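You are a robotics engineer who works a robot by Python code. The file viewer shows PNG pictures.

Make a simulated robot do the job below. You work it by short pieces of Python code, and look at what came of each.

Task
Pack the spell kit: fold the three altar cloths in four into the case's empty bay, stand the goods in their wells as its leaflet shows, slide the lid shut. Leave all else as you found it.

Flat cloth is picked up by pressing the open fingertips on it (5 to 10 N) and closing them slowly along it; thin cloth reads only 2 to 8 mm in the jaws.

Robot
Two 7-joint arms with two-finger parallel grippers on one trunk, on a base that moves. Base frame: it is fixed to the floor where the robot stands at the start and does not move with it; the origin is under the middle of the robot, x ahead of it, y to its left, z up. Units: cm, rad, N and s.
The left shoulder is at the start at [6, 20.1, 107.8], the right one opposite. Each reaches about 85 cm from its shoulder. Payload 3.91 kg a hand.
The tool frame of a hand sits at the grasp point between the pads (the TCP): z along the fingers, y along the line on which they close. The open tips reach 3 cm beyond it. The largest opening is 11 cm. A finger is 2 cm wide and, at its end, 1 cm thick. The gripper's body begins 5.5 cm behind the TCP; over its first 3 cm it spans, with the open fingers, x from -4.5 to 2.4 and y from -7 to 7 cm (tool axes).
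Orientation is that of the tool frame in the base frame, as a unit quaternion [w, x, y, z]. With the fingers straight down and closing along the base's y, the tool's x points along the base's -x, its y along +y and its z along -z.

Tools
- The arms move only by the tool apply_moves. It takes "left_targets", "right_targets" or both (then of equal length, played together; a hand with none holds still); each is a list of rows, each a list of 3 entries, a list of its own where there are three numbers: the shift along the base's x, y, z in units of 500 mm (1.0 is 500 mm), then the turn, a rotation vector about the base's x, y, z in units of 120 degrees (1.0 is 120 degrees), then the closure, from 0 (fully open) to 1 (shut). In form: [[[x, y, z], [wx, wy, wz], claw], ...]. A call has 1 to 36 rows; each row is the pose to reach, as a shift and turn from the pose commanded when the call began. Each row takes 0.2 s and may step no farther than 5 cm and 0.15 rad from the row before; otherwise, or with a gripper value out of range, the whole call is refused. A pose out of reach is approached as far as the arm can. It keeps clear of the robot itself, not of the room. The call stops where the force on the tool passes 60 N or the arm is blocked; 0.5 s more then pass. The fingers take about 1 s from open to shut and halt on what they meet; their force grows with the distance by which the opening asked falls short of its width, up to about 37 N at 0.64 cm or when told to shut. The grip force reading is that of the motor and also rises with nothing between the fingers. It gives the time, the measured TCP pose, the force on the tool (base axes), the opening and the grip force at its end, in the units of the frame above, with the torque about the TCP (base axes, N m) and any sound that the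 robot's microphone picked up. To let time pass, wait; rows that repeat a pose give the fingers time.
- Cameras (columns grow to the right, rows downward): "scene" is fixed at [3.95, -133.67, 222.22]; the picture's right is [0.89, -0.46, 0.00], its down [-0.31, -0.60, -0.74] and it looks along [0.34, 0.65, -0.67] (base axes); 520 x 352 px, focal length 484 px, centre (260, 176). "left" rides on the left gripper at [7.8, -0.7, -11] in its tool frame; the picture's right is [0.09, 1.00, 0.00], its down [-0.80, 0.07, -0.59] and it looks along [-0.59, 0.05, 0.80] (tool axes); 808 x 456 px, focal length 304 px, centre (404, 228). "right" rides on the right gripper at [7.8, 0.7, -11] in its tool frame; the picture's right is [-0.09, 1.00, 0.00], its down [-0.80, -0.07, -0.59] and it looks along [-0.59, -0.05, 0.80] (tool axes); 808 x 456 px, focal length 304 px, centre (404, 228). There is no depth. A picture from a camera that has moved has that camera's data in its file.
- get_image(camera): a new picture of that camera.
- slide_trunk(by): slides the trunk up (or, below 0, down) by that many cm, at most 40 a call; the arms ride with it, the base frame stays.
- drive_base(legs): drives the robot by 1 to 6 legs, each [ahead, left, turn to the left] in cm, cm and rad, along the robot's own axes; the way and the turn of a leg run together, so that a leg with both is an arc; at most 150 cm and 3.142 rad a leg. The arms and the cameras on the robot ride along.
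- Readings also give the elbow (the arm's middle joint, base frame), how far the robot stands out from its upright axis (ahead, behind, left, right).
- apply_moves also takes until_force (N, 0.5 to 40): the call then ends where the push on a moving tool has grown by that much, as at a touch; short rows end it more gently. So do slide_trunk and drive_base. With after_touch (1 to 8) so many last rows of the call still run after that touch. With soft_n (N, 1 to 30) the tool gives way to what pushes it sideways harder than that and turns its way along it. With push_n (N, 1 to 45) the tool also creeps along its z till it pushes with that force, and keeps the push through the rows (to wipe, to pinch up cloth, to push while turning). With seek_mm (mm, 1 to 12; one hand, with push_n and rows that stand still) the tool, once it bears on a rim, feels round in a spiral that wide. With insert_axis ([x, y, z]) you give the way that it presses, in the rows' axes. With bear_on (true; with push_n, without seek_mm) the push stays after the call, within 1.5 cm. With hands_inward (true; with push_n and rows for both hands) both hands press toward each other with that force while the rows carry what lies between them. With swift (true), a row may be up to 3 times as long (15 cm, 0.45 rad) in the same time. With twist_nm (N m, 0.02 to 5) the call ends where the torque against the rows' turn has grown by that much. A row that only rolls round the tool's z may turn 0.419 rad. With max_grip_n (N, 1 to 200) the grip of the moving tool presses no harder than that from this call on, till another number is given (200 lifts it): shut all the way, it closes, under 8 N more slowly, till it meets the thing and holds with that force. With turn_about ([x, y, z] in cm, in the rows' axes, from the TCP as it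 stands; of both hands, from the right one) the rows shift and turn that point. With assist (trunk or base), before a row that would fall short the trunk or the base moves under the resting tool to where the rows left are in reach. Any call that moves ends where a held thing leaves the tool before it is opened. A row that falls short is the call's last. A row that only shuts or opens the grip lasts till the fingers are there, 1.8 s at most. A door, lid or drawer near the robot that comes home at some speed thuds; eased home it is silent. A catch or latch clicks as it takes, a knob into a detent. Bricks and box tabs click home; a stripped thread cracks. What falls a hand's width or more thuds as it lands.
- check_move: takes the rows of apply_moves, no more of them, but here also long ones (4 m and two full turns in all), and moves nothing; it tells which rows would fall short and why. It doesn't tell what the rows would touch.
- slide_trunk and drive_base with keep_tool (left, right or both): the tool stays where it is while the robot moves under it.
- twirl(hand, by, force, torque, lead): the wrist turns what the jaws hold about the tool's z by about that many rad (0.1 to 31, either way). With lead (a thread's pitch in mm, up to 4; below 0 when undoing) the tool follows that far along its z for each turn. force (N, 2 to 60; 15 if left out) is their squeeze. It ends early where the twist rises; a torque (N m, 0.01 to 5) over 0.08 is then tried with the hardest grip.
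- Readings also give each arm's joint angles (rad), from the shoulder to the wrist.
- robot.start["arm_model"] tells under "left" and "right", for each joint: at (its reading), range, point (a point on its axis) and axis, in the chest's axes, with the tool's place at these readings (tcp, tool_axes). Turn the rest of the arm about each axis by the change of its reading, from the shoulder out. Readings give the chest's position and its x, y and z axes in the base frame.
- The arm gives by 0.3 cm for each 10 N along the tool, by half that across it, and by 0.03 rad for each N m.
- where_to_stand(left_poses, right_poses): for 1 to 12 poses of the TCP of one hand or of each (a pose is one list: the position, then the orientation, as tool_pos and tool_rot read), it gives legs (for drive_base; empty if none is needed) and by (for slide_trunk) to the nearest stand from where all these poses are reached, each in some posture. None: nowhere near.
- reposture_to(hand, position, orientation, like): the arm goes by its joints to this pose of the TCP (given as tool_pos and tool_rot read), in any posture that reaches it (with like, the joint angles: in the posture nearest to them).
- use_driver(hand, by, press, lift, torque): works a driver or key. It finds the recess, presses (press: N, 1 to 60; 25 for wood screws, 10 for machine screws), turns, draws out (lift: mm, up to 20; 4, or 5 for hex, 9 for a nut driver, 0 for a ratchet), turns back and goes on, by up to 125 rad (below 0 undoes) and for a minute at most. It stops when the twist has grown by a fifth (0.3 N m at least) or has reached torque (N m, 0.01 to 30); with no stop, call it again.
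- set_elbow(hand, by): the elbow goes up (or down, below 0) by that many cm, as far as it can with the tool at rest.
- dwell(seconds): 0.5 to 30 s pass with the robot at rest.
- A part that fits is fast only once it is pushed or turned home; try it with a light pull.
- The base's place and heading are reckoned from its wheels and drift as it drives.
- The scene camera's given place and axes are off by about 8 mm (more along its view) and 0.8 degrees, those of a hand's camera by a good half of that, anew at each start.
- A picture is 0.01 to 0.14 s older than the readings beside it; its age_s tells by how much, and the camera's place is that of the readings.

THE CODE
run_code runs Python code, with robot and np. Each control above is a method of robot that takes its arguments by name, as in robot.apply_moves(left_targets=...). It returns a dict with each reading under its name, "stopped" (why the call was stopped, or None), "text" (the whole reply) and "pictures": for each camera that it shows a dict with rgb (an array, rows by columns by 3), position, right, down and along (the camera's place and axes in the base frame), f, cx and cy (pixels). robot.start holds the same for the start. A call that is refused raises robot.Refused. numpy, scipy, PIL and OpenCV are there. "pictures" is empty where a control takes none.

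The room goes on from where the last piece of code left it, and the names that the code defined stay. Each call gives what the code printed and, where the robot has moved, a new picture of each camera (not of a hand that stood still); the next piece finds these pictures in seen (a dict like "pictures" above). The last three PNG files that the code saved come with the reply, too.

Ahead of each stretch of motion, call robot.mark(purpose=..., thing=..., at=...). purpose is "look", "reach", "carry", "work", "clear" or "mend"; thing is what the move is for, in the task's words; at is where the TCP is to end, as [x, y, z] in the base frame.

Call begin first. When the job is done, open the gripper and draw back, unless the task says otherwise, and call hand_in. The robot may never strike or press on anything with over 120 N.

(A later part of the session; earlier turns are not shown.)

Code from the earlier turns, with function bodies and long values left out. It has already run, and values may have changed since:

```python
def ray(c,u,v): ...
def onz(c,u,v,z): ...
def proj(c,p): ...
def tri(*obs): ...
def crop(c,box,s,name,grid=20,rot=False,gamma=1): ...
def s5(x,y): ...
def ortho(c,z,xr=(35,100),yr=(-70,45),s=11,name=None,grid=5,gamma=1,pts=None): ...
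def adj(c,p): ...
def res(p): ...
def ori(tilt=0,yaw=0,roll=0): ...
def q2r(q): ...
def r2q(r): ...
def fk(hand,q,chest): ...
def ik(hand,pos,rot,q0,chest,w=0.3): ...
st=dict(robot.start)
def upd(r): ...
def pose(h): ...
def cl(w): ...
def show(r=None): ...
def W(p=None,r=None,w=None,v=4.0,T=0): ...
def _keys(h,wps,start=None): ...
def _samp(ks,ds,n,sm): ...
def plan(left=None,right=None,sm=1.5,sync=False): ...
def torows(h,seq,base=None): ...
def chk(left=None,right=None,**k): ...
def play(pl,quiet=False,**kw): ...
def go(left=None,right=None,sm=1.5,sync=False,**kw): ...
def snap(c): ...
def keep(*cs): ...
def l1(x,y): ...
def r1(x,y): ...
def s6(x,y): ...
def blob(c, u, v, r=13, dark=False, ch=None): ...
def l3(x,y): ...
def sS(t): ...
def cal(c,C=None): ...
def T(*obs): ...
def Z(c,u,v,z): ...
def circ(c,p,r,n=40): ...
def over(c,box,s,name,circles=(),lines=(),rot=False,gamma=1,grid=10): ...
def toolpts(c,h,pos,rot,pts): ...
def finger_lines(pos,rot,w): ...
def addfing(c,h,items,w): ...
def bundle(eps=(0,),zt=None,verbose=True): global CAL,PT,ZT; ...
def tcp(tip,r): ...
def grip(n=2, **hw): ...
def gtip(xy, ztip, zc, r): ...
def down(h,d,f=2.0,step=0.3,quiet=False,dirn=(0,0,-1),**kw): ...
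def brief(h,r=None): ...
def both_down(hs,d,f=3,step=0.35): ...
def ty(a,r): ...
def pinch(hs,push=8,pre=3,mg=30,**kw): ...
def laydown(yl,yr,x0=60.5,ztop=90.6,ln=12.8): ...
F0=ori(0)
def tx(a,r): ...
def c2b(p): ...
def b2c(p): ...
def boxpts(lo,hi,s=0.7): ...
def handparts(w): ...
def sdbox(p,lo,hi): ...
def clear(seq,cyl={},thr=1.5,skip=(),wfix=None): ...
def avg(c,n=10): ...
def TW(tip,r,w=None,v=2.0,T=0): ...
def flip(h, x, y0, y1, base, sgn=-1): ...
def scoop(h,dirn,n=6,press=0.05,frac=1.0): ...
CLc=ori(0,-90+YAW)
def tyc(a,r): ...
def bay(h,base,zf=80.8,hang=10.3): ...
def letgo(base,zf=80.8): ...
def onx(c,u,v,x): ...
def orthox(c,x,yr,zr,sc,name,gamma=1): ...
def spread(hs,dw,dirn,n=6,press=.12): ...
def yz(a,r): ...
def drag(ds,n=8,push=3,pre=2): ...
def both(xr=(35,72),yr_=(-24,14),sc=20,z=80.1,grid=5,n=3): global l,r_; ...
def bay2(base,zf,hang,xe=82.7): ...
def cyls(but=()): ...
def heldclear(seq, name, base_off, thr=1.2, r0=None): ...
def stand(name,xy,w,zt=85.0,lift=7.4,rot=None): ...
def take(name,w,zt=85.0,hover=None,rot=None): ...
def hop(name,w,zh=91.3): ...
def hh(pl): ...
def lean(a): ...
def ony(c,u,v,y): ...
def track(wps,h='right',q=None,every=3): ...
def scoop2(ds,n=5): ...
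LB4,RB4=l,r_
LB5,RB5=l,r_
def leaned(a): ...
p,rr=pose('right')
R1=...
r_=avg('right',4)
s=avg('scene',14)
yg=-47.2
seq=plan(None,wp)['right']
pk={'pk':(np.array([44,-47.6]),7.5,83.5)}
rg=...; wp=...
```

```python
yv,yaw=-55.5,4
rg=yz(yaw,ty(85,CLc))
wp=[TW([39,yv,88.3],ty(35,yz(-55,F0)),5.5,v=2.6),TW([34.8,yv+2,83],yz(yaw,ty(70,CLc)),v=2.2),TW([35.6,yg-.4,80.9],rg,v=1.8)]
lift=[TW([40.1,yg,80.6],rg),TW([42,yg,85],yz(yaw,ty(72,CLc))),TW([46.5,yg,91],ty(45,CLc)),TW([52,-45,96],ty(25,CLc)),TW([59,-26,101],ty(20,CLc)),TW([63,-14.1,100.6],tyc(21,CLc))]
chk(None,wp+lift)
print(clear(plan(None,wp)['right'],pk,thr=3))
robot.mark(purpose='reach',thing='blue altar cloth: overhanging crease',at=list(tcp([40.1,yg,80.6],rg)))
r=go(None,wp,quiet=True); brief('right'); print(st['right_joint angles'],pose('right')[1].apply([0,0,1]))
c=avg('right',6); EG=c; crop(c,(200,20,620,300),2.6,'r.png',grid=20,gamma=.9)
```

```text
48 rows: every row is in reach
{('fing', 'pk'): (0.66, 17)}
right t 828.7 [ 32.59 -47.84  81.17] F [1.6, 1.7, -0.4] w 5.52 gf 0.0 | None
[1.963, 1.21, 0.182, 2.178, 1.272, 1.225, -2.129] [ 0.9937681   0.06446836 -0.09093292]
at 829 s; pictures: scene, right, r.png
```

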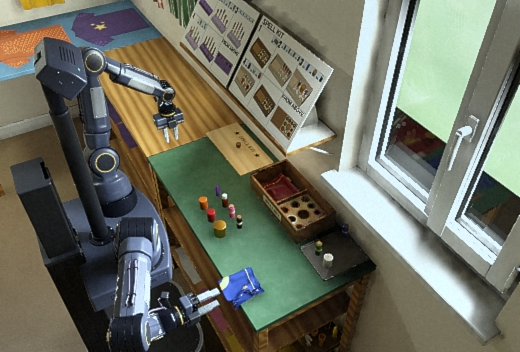

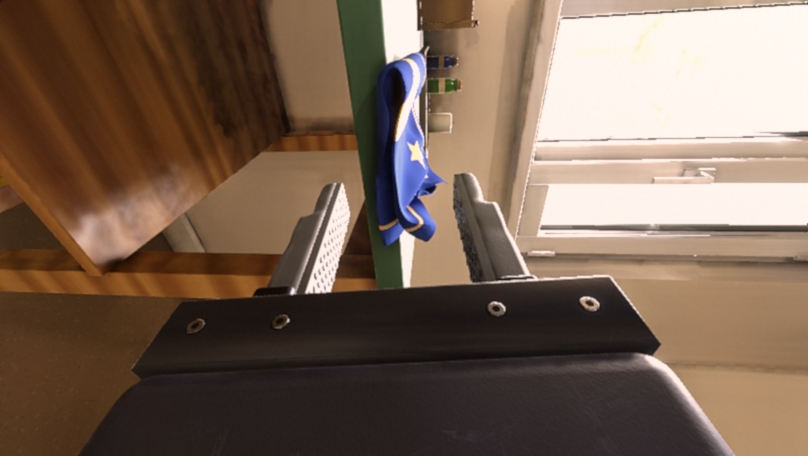

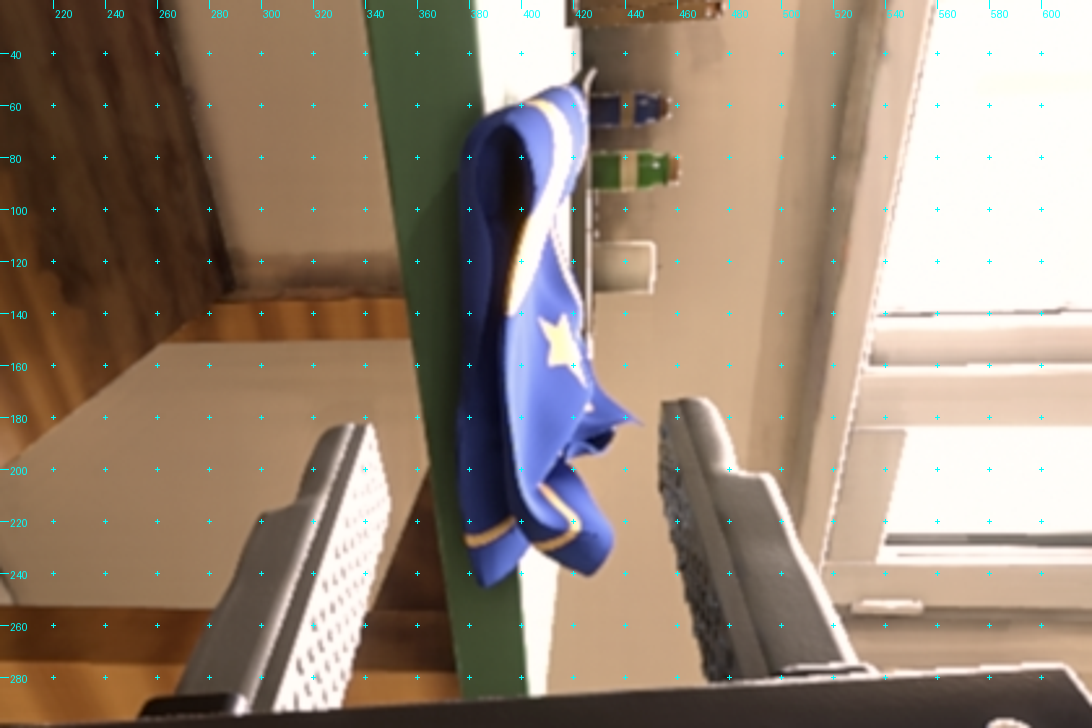

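```python
enter,lay,lg=bay2(CLc,82.6,10,82.3)
chk(None,lift+enter+lay)
track(lift+enter+lay,every=4)
print(Z(c,397,245,79.86),Z(c,385,60,79.86))
```

```text
51 rows: every row is in reach
0 [ 33.3 -47.8  81.1] [ 1.95  1.22  0.2   2.18  1.3   1.21 -2.13] 0.0 elb [  5. -65. 109.]
4 [ 38.5 -47.4  84.4] [ 1.83  1.05  0.33  2.37  1.65  1.03 -2.23] 0.0 elb [  9. -65. 114.]
8 [ 42.8 -47.3  90.9] [ 1.52  0.45  0.55  2.58  2.37  0.68 -2.09] 0.0 elb [ 18. -57. 132.]
12 [ 48.1 -45.9  96.4] [ 0.63  0.08  0.15  2.37  2.69 -0.02 -1.74] 0.03 elb [ 19. -46. 139.]
16 [ 52.2 -41.2  99.7] [ 0.34  0.13  0.2   2.18  2.46 -0.44 -1.26] 0.0 elb [ 21. -46. 139.]
20 [ 54.9 -34.1 101.7] [ 0.13  0.22  0.26  2.09  2.36 -0.62 -0.95] 0.0 elb [ 24. -45. 139.]
24 [ 57.6 -26.9 103.6] [-0.05  0.36  0.31  1.93  2.35 -0.79 -0.79] 0.0 elb [ 29. -43. 138.]
28 [ 60.1 -19.5 103.6] [-0.21  0.52  0.31  1.78  2.3  -0.87 -0.63] 0.0 elb [ 33. -40. 137.]
32 [ 63.9 -14.3 102.6] [-0.32  0.68  0.27  1.63  2.2  -0.85 -0.51] 0.0 elb [ 37. -36. 135.]
36 [ 71.3 -14.6 100.4] [-0.36  0.79  0.12  1.55  1.92 -0.63 -0.33] 0.0 elb [ 39. -33. 133.]
40 [ 72.6 -14.6  95. ] [-0.26  0.94  0.2   1.41  2.05 -0.7  -0.51] 0.0 elb [ 43. -33. 129.]
44 [ 76.2 -14.5  91.4] [-0.21  1.09  0.24  1.2   2.11 -0.75 -0.65] 0.0 elb [ 46. -32. 125.]
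48 [ 80.1 -14.3  88.1] [-0.17  1.3   0.32  0.86  2.21 -0.92 -0.89] 0.0 elb [ 49. -31. 119.]
50 [ 81.4 -14.3  87.2] [-0.17  1.38  0.35  0.71  2.24 -1.   -0.98] 0.0 elb [ 50. -30. 116.]
[ 40.24 -54.31  79.86] [ 41.07 -41.83  79.86]
at 829 s; pictures: scene
```

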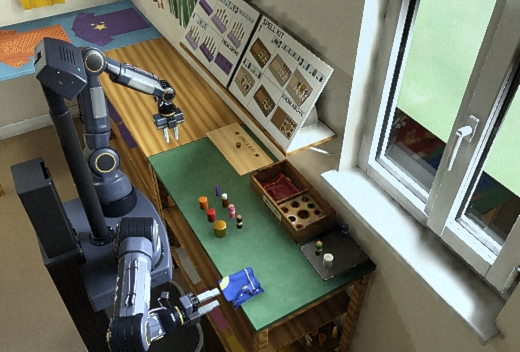

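```python
r=go(None,[TW([38.5,yg,80.6],rg,v=1.2),TW([40.1,yg,80.5],rg,v=.7)],quiet=True,sm=1); brief('right')
c=avg('right',3); crop(c,(250,40,560,300),3,'r0.png',grid=20,gamma=.9)
if not r['stopped'] and abs(st['right_force'][0])<4:
    robot.mark(purpose='work',thing='blue altar cloth: grip all four layers',at=list(pose('right')[0]))
    p,rr=pose('right')
    r=play({'right':[(p,rr,cl(w_)) for w_ in (4.2,2.8,1.4)]+[(p,rr,1.0)]},max_grip_n=200,quiet=True); brief('right')
    c=avg('right',3); crop(c,(250,40,560,300),3,'r.png',grid=20,gamma=.9)
```

```text
right t 830.4 [ 37.16 -47.43  80.71] F [1.5, 1.6, -0.3] w 5.52 gf 0.1 | None
right t 832.3 [ 37.08 -47.43  80.77] F [1.8, 1.8, -0.5] w 0.25 gf 36.6 | None
at 832 s; pictures: scene, right, r0.png, r.png
```

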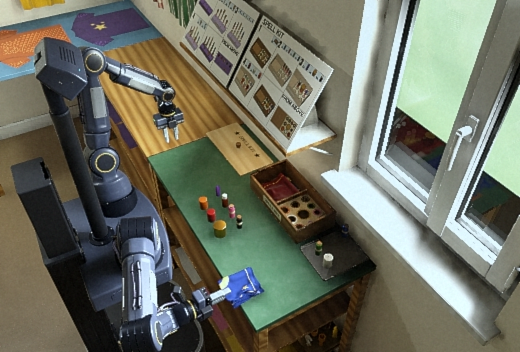

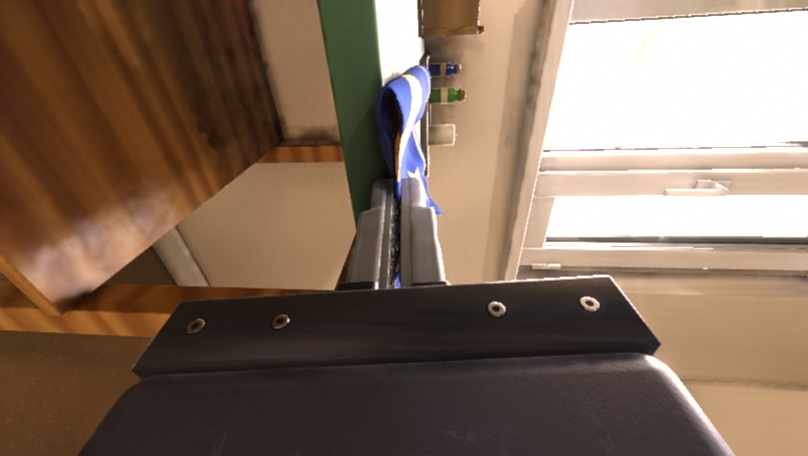

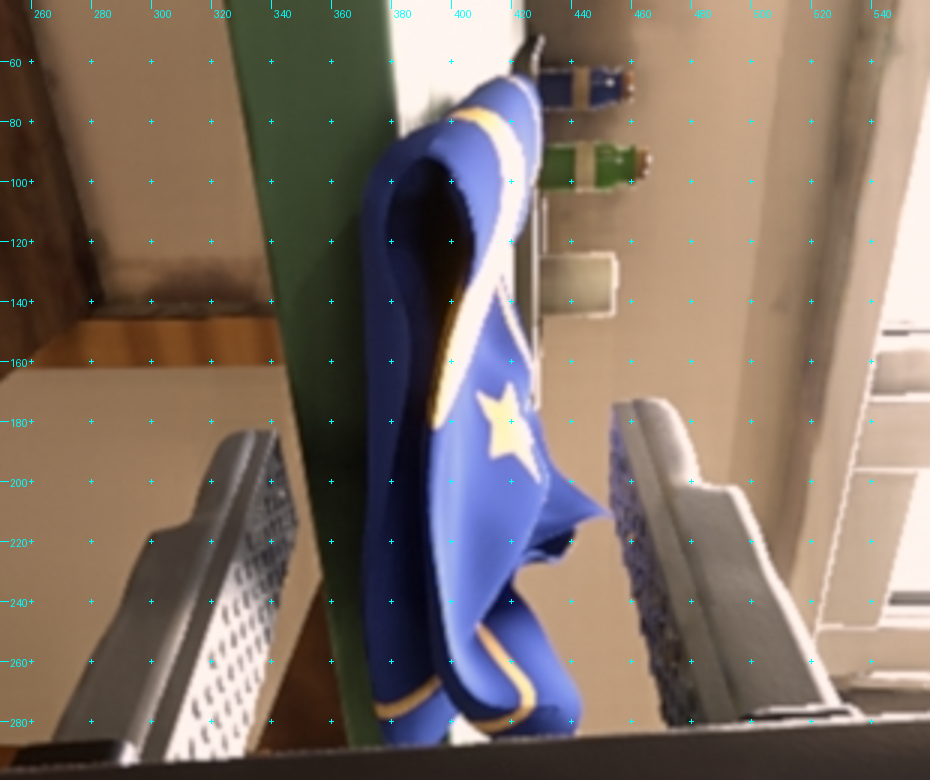

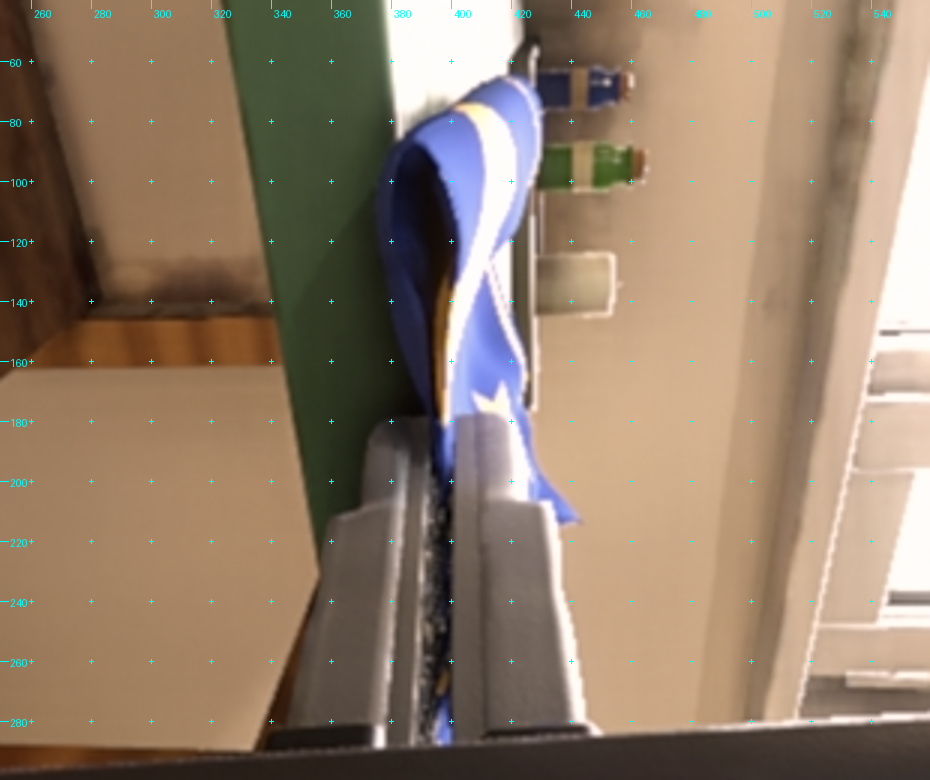

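```python
wp=[TW([40.1,yg,82],rg,v=1),TW([42,yg,85.5],yz(yaw,ty(72,CLc)),v=1.6),TW([46,yg,91],ty(45,CLc),v=1.8),TW([50,-46,95.5],ty(25,CLc),v=1.8)]
chk(None,wp)
robot.mark(purpose='carry',thing='blue altar cloth',at=list(tcp([82.3,-14,84.3],tyc(18,CLc))))
r=go(None,wp,quiet=True); brief('right'); print(st['right_joint angles'],st['right_elbow'])
c=avg('right',4); crop(c,(280,20,540,280),3.4,'r.png',grid=20,gamma=.8)
s=avg('scene',12); crop(s,(215,215,300,305),10,'s.png',gamma=.6,grid=10)
```

```text
15 rows: every row is in reach
right t 835.8 [ 48.82 -45.95  98.23] F [0.7, 0.6, -1.2] w 0.25 gf 37.1 | None
[1.077, 0.066, 0.716, 2.26, 2.592, -0.337, -1.578] [18.1, -46.3, 139.1]
at 836 s; pictures: scene, right, r.png, s.png
```

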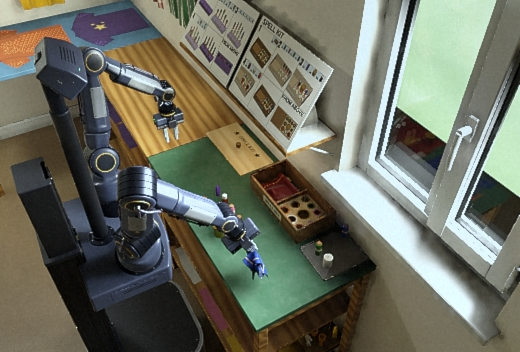

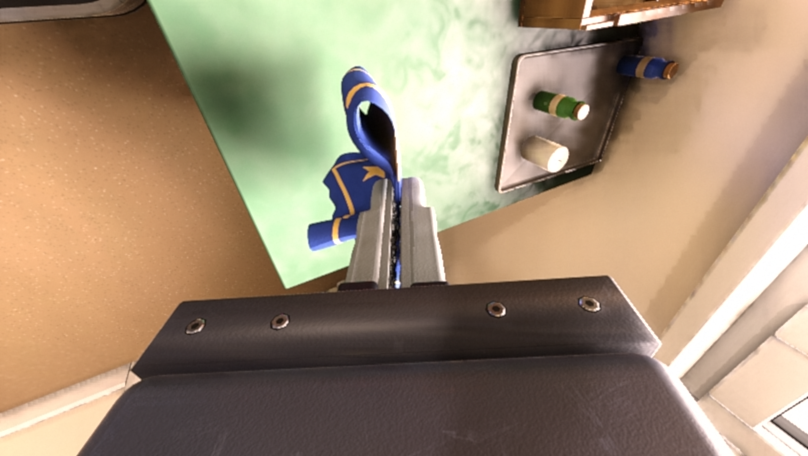

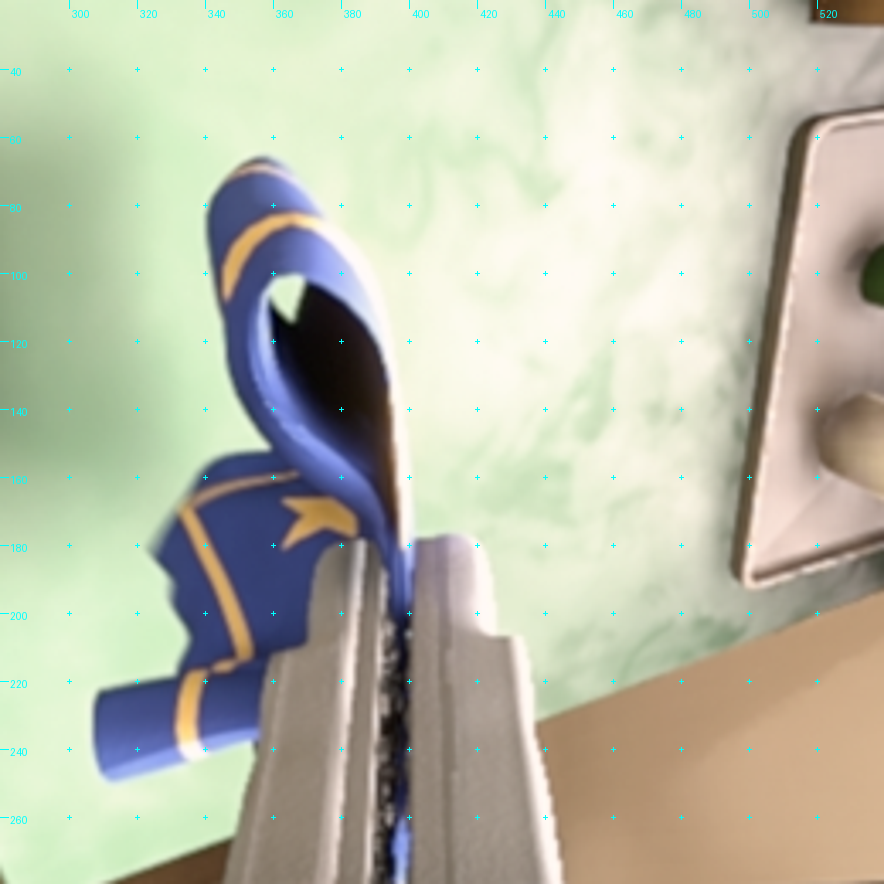

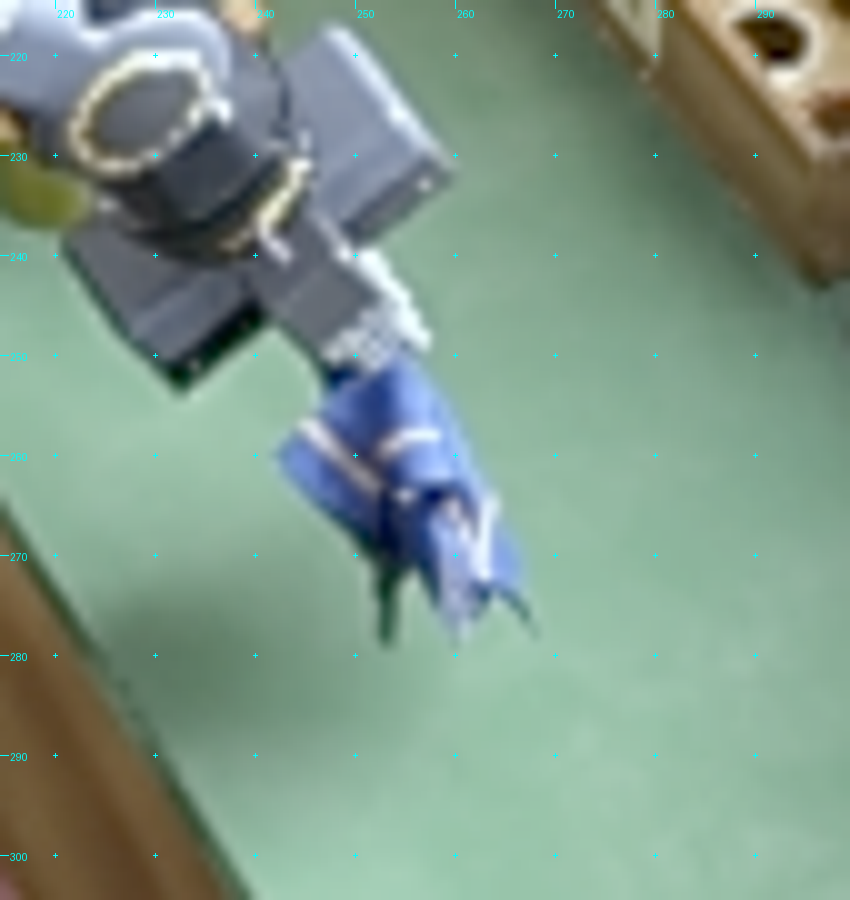

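```python
s=avg('scene',14); c=avg('right',4); cs=cal(s)
print(T((s,253,279),(c,323,182)),T((s,242.5,260),(c,310,248)))
for uv in [(253,279),(260,278),(268,278)]: print([ony(cs,*uv,y).round(1) for y in(-52,-51,-50,-49)])
print([onz(cal(c),357,66,z).round(1) for z in (84,85,86)])
crop(s,(230,240,280,290),16,'s.png',gamma=.6,grid=5)
```

```text
(array([ 47.85, -49.5 ,  84.7 ]), [0.04, 0.04]) (array([ 45.04, -47.78,  95.1 ]), [0.02, 0.02])
[array([ 46.6, -52. ,  88.8]), array([ 47.1, -51. ,  87.2]), array([ 47.6, -50. ,  85.5]), array([ 48.2, -49. ,  83.9])]
[array([ 49.2, -52. ,  87.6]), array([ 49.8, -51. ,  85.9]), array([ 50.3, -50. ,  84.2]), array([ 50.9, -49. ,  82.6])]
[array([ 52.3, -52. ,  85.4]), array([ 52.9, -51. ,  83.7]), array([ 53.5, -50. ,  82.1]), array([ 54.1, -49. ,  80.4])]
[array([ 52.2, -41.5,  84. ]), array([ 51.9, -41.3,  85. ]), array([ 51.6, -41.2,  86. ])]
at 836 s; pictures: s.png
```

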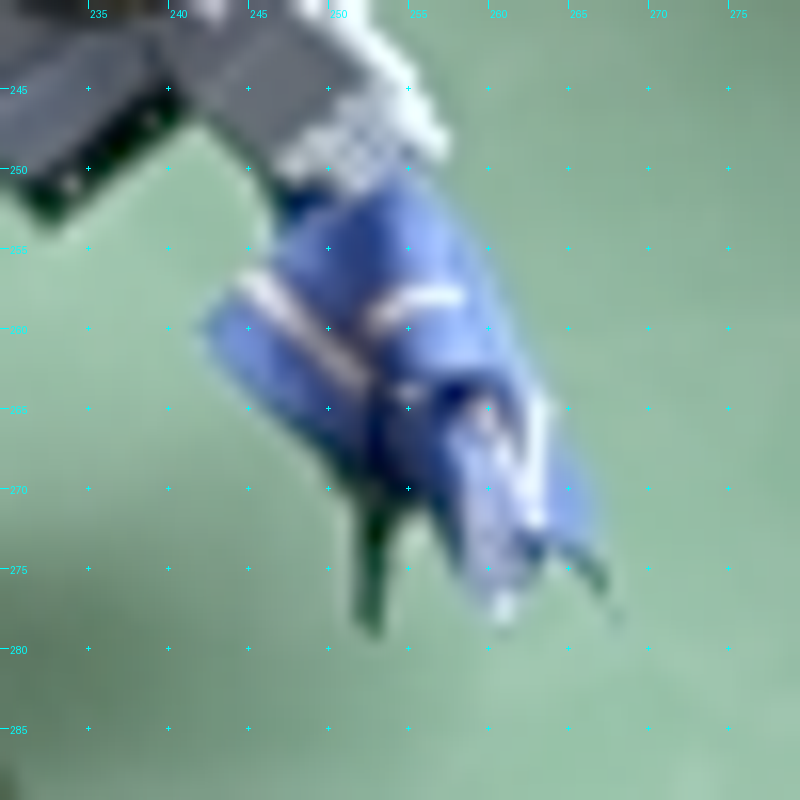

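```python
yb=lambda x:-13.9+(x-78.6)*0.031
wp=[TW([55,-38,99.5],ty(22,CLc),v=2.5),TW([61,-21,100.5],tyc(24,CLc),v=3),TW([67,yb(67),99.8],tyc(31,CLc),v=2),TW([74.6,yb(74),99.0],tyc(41,CLc),v=1.5),TW([74.5,yb(74),95.8],tyc(33,CLc),v=1.2),TW([72.6,yb(73),94.4],tyc(26,CLc),v=.9)]
print(clear(plan(None,wp)['right'],cyls(),thr=3,skip=('table',))); chk(None,wp)
```

```text
{('body', 'shelf'): (1.26, 18), ('wrist', 'shelf'): (2.38, 25)}
26 rows: every row is in reach
at 836 s; pictures: scene
```

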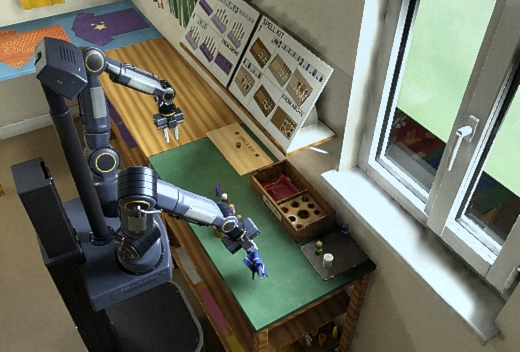

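```python
wp=[TW([55,-38,99.5],ty(22,CLc),v=2.5),TW([61,-21,100.3],tyc(26,CLc),v=3),TW([67,yb(67),99.3],tyc(36,CLc),v=2),TW([74.0,yb(74),98.4],tyc(46,CLc),v=1.5),TW([74.2,yb(74),95.6],tyc(35,CLc),v=1.2),TW([72.6,yb(73),94.4],tyc(27,CLc),v=.9)]
c_=clear(plan(None,wp)['right'],cyls(),thr=3,skip=('table',)); print(c_); assert all(v[0]>1.7 for v in c_.values())
r=go(None,wp,quiet=True); brief('right'); print(st['right_joint angles'],st['right_elbow'])
c=avg('right',4); crop(c,(240,0,600,280),3,'r.png',grid=20,gamma=.7)
s=avg('scene',12); crop(s,(235,140,335,240),9,'s.png',gamma=.6,grid=10)
```

```text
{('body', 'shelf'): (2.84, 19), ('wrist', 'shelf'): (2.76, 24)}
right t 842.5 [ 71.25 -14.16  97.  ] F [1.1, 0.6, -1.1] w 0.25 gf 36.3 | None
[-0.044, 0.97, 0.618, 1.438, 1.799, -0.969, -0.431] [44.9, -38.3, 126.4]
at 843 s; pictures: scene, right, r.png, s.png
```

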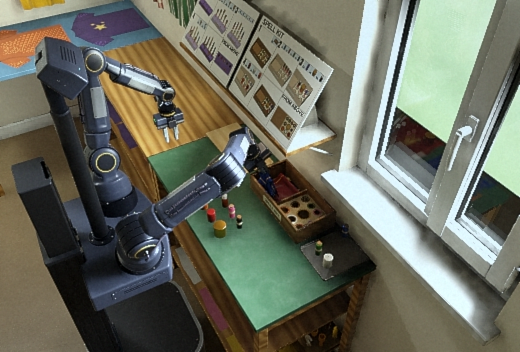

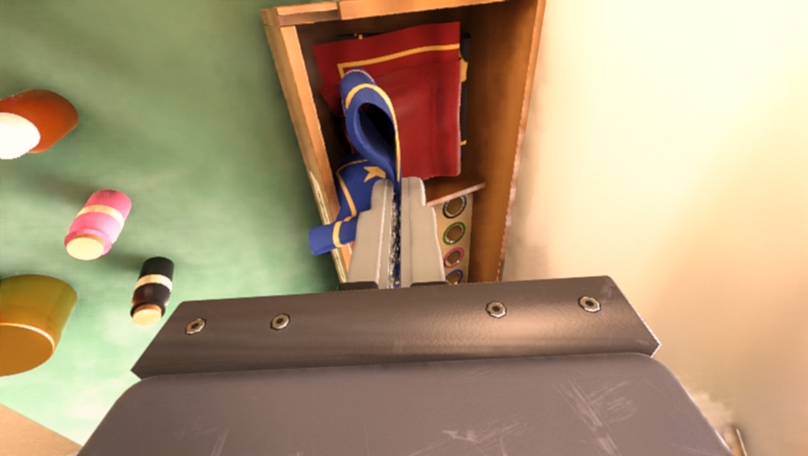

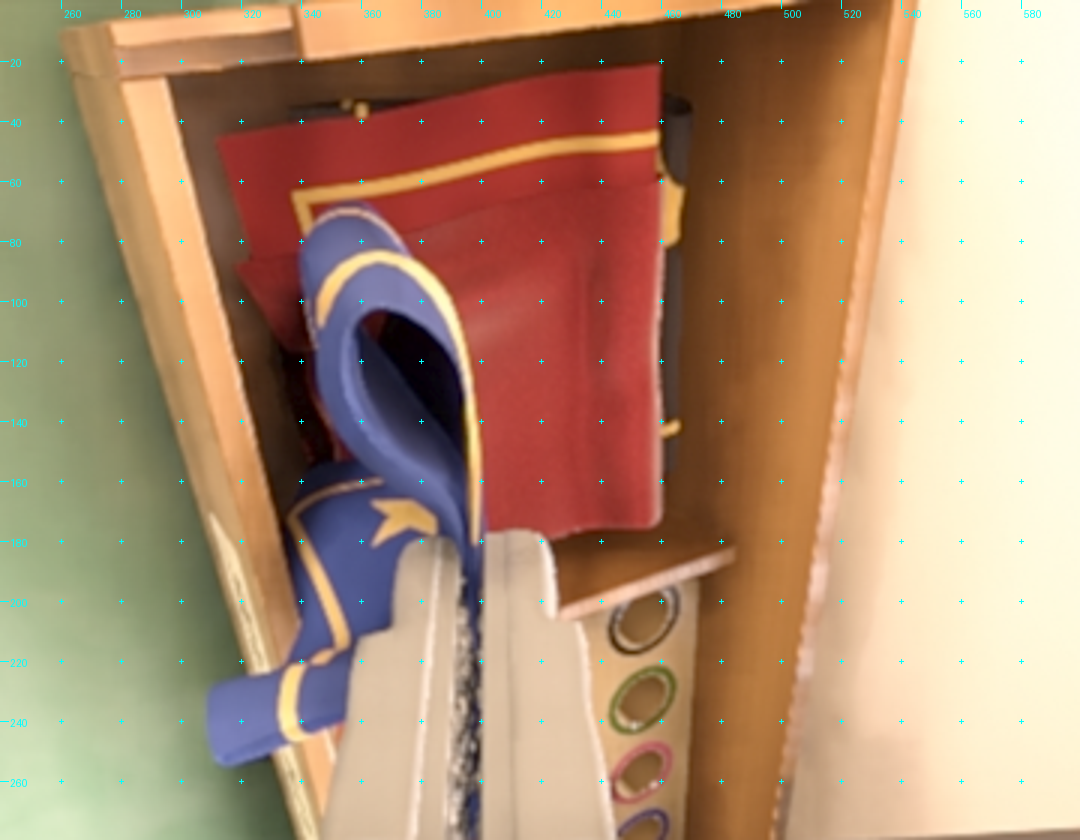

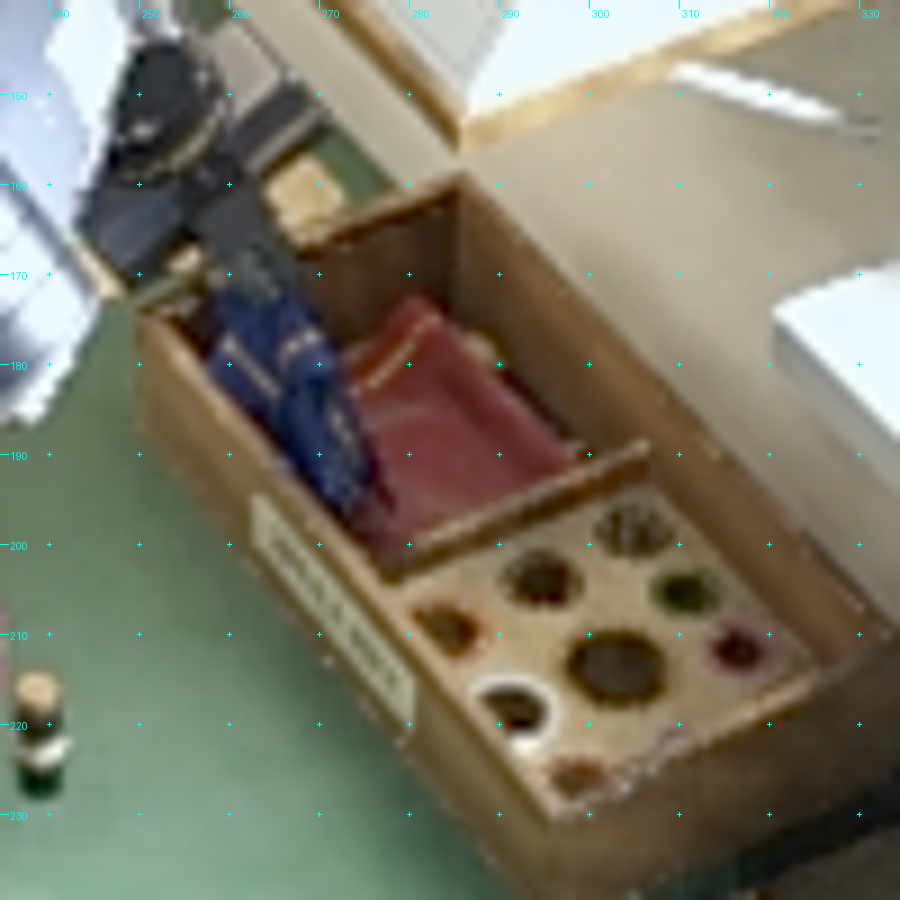

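```python
wp=[TW([72.6,yb(73),92.9],tyc(25,CLc),v=1),TW([74.7,yb(75),90.4],tyc(25,CLc),v=1.2),TW([78.7,yb(79),87.2],tyc(22,CLc),v=1.3),TW([82.2,yb(83),84.7],tyc(16,CLc),v=1.2)]
c_=clear(plan(None,wp)['right'],cyls(),thr=3,skip=('table',)); print(c_); chk(None,wp); assert all(v[0]>1.2 for v in c_.values())
r=go(None,wp,quiet=True); brief('right')
c=avg('right',4); crop(c,(140,0,620,300),2.3,'r.png',grid=20,gamma=.7)
s=avg('scene',12); crop(s,(235,140,335,240),9,'s.png',gamma=.6,grid=10)
```

```text
{('wrist', 'shelf'): (2.24, 5), ('body', 'wall'): (2.84, 13)}
14 rows: every row is in reach
right t 845.8 [ 81.39 -13.82  87.62] F [1.1, 0.3, -1.2] w 0.25 gf 36.8 | None
at 846 s; pictures: scene, right, r.png, s.png
```

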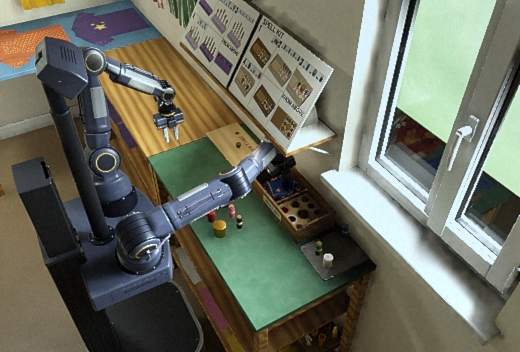

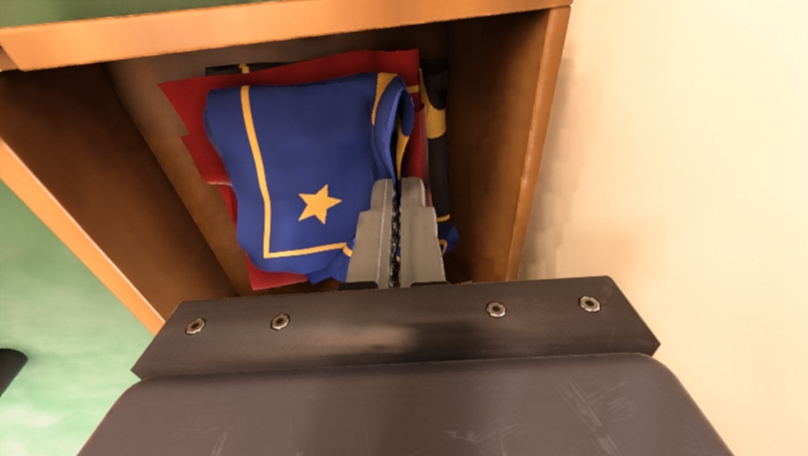

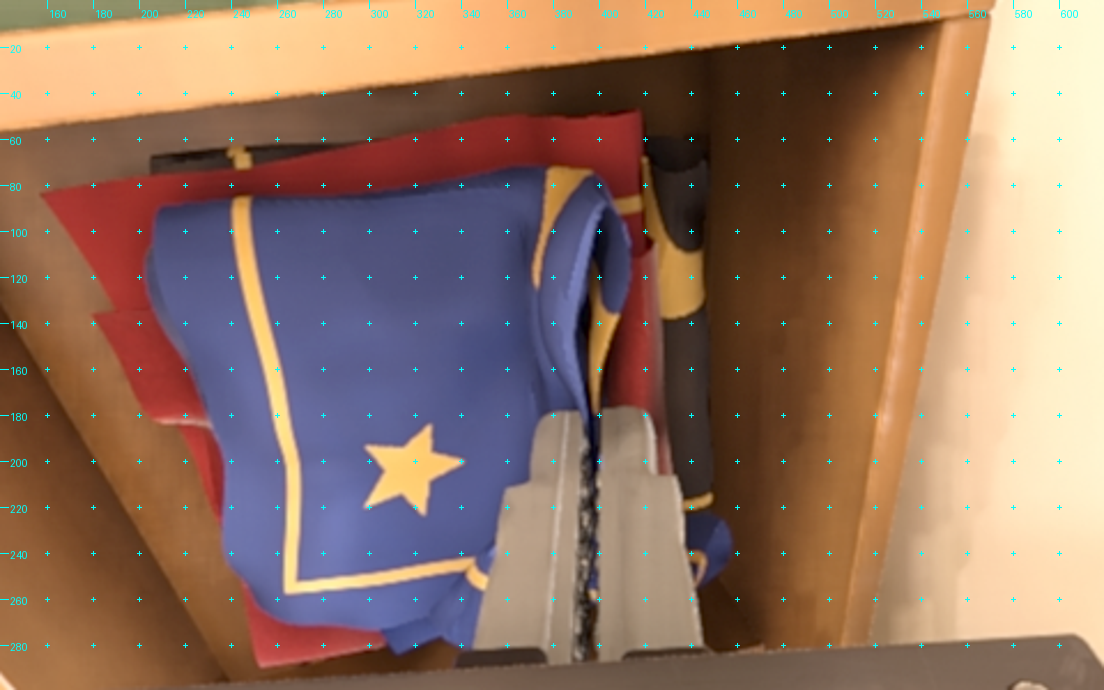

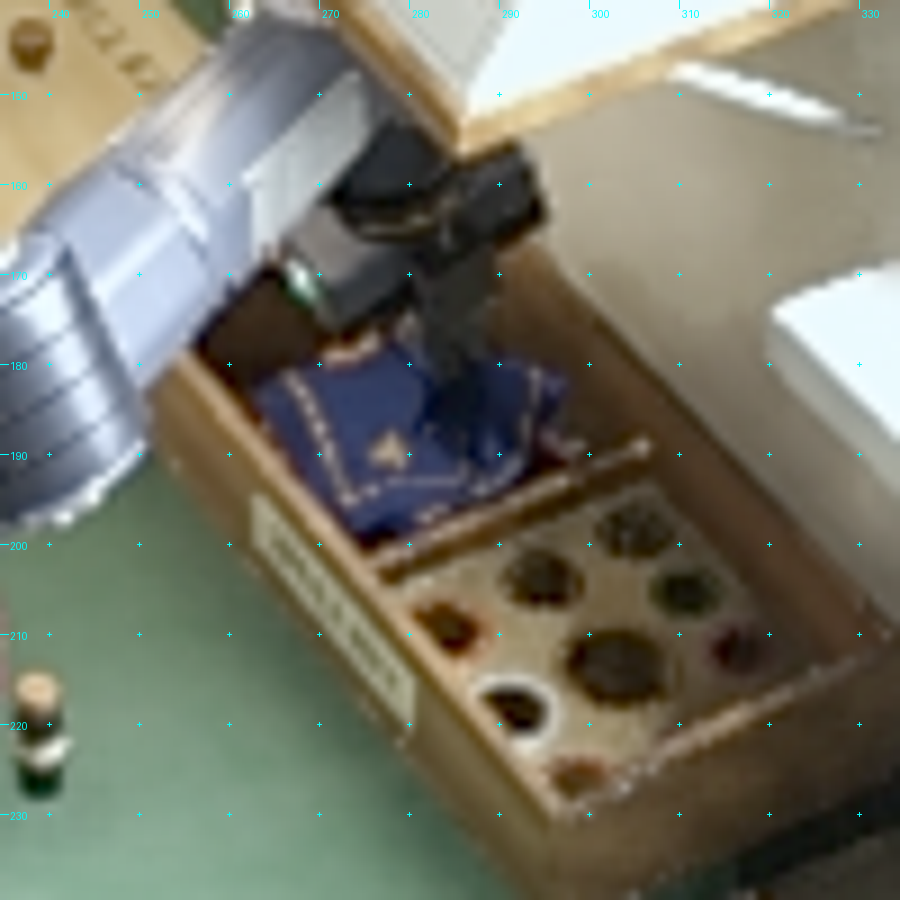

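```python
wp=[TW([82.3,yb(83),84.9],tyc(16,CLc),1.5,T=3),TW([84.3,yb(84),85.1],tyc(22,CLc),v=.9),TW([84.2,yb(84),88.2],tyc(26,CLc),v=1.3),TW([79,-15,89.8],tyc(30,CLc),v=2)]
c_=clear(plan(None,wp)['right'],cyls(),thr=2.5,skip=('table',),wfix=1.5); print(c_); chk(None,wp); assert all(v[0]>.35 for v in c_.values())
robot.mark(purpose='clear',thing='blue altar cloth',at=list(tcp([79,-15,89.8],tyc(30,CLc))))
r=go(None,wp,quiet=True); brief('right')
c=avg('right',6); crop(c,(200,0,620,300),2.6,'r.png',grid=20,gamma=.7); BY1=c
s=avg('scene',14); crop(s,(245,150,325,215),12,'s.png',gamma=.6,grid=10)
```

```text
{('fing', 'back'): (0.68, 6), ('body', 'wall'): (1.98, 5)}
12 rows: every row is in reach
right t 848.6 [ 77.48 -15.1   92.4 ] F [1.2, 0.9, -1.3] w 1.43 gf 0.0 | None
at 849 s; pictures: scene, right, r.png, s.png
```

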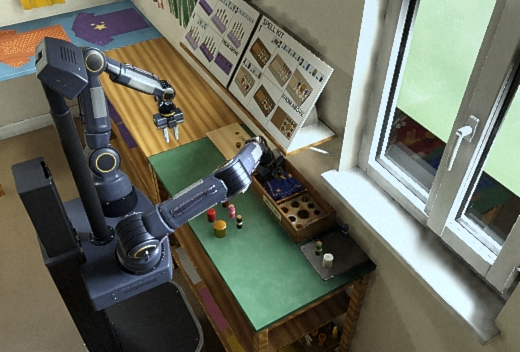

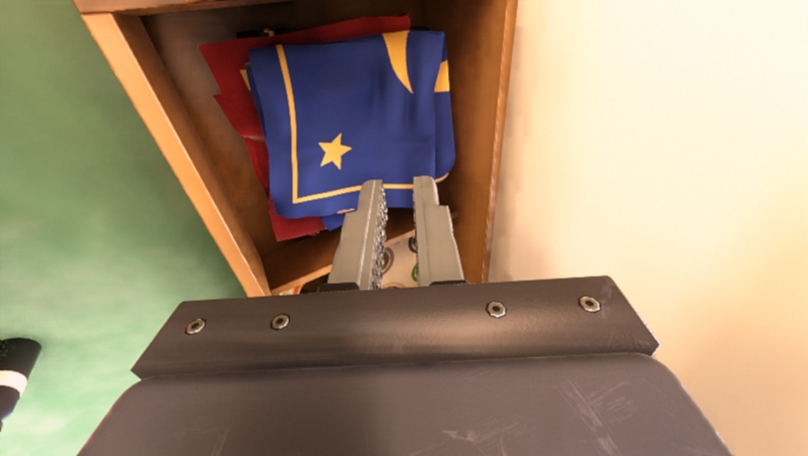

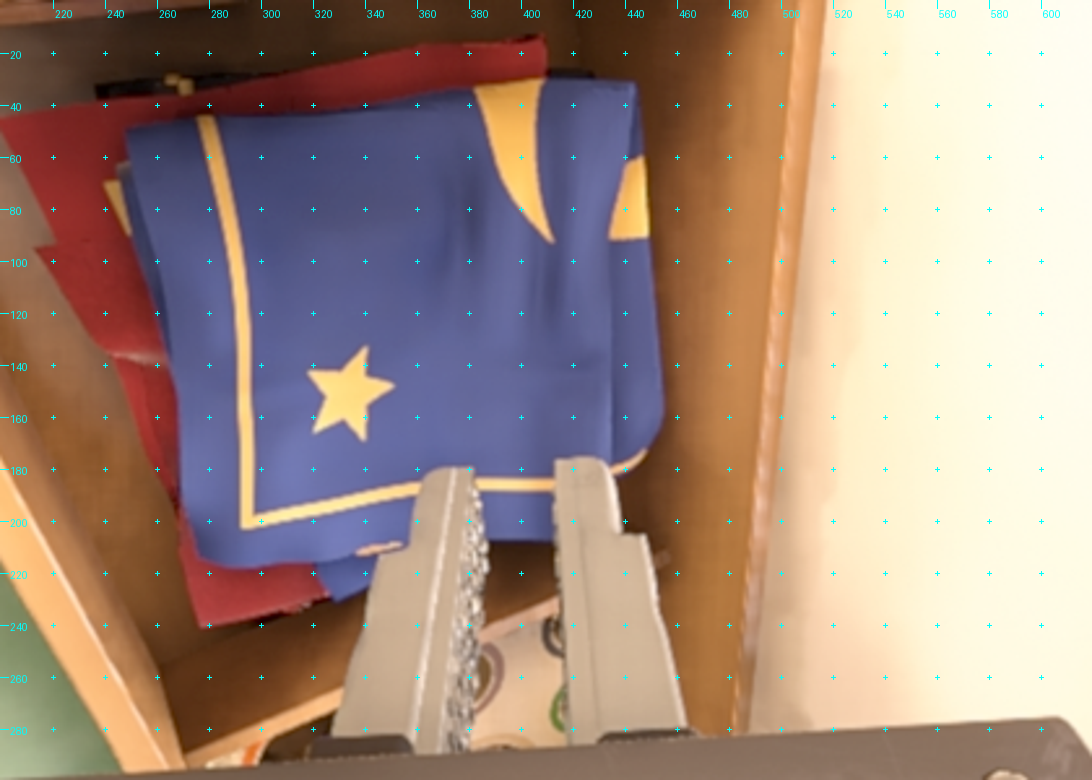

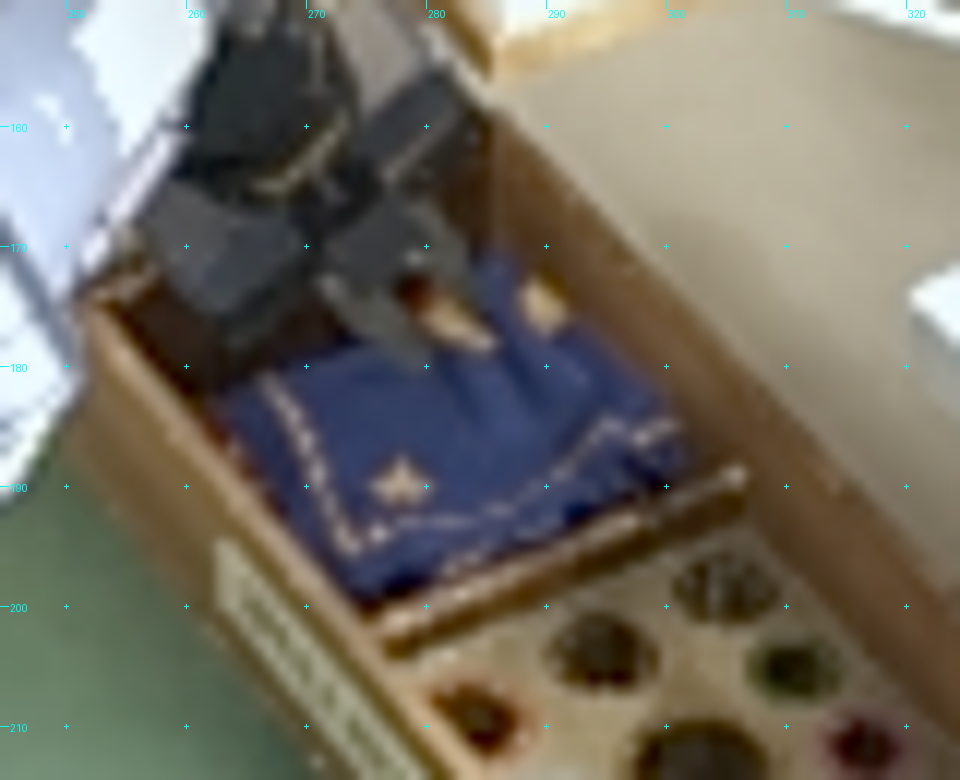

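```python
print(T((c,334,152),(s,277.5,189.5)),T((c,295,201),(s,274,195)),T((c,443,31),(s,285.5,170.7)),T((c,434,183),(s,295,185)),T((c,411,92),(s,285.5,178.5)))
for nm,pic in (('a',LB4),('b',RB4),('c',LB5)):
    print(nm,np.round(pic['position'],1))
ortho(cal(LB4),82.87,(69,90),(-43,-20),42,'a.png',grid=1)
ortho(cal(RB4),82.87,(69,90),(-43,-20),42,'b.png',grid=1)
ortho(cal(LB5),82.87,(69,90),(-43,-20),42,'c.png',grid=1)
```

```text
(array([ 77.88, -14.74,  82.46]), [0.1, 0.1]) (array([ 74.62, -17.2 ,  82.98]), [0.07, 0.07]) (array([85.31, -8.44, 84.53]), [0.1, 0.1]) (array([ 84.14, -17.98,  85.05]), [0.19, 0.19]) (array([ 83.44, -11.67,  83.59]), [0.11, 0.11])
a [ 50.3 -24.3 118.7]
b [ 50.2 -60.  118.6]
c [ 52.3 -24.2 118. ]
at 849 s; pictures: a.png, b.png, c.png
```

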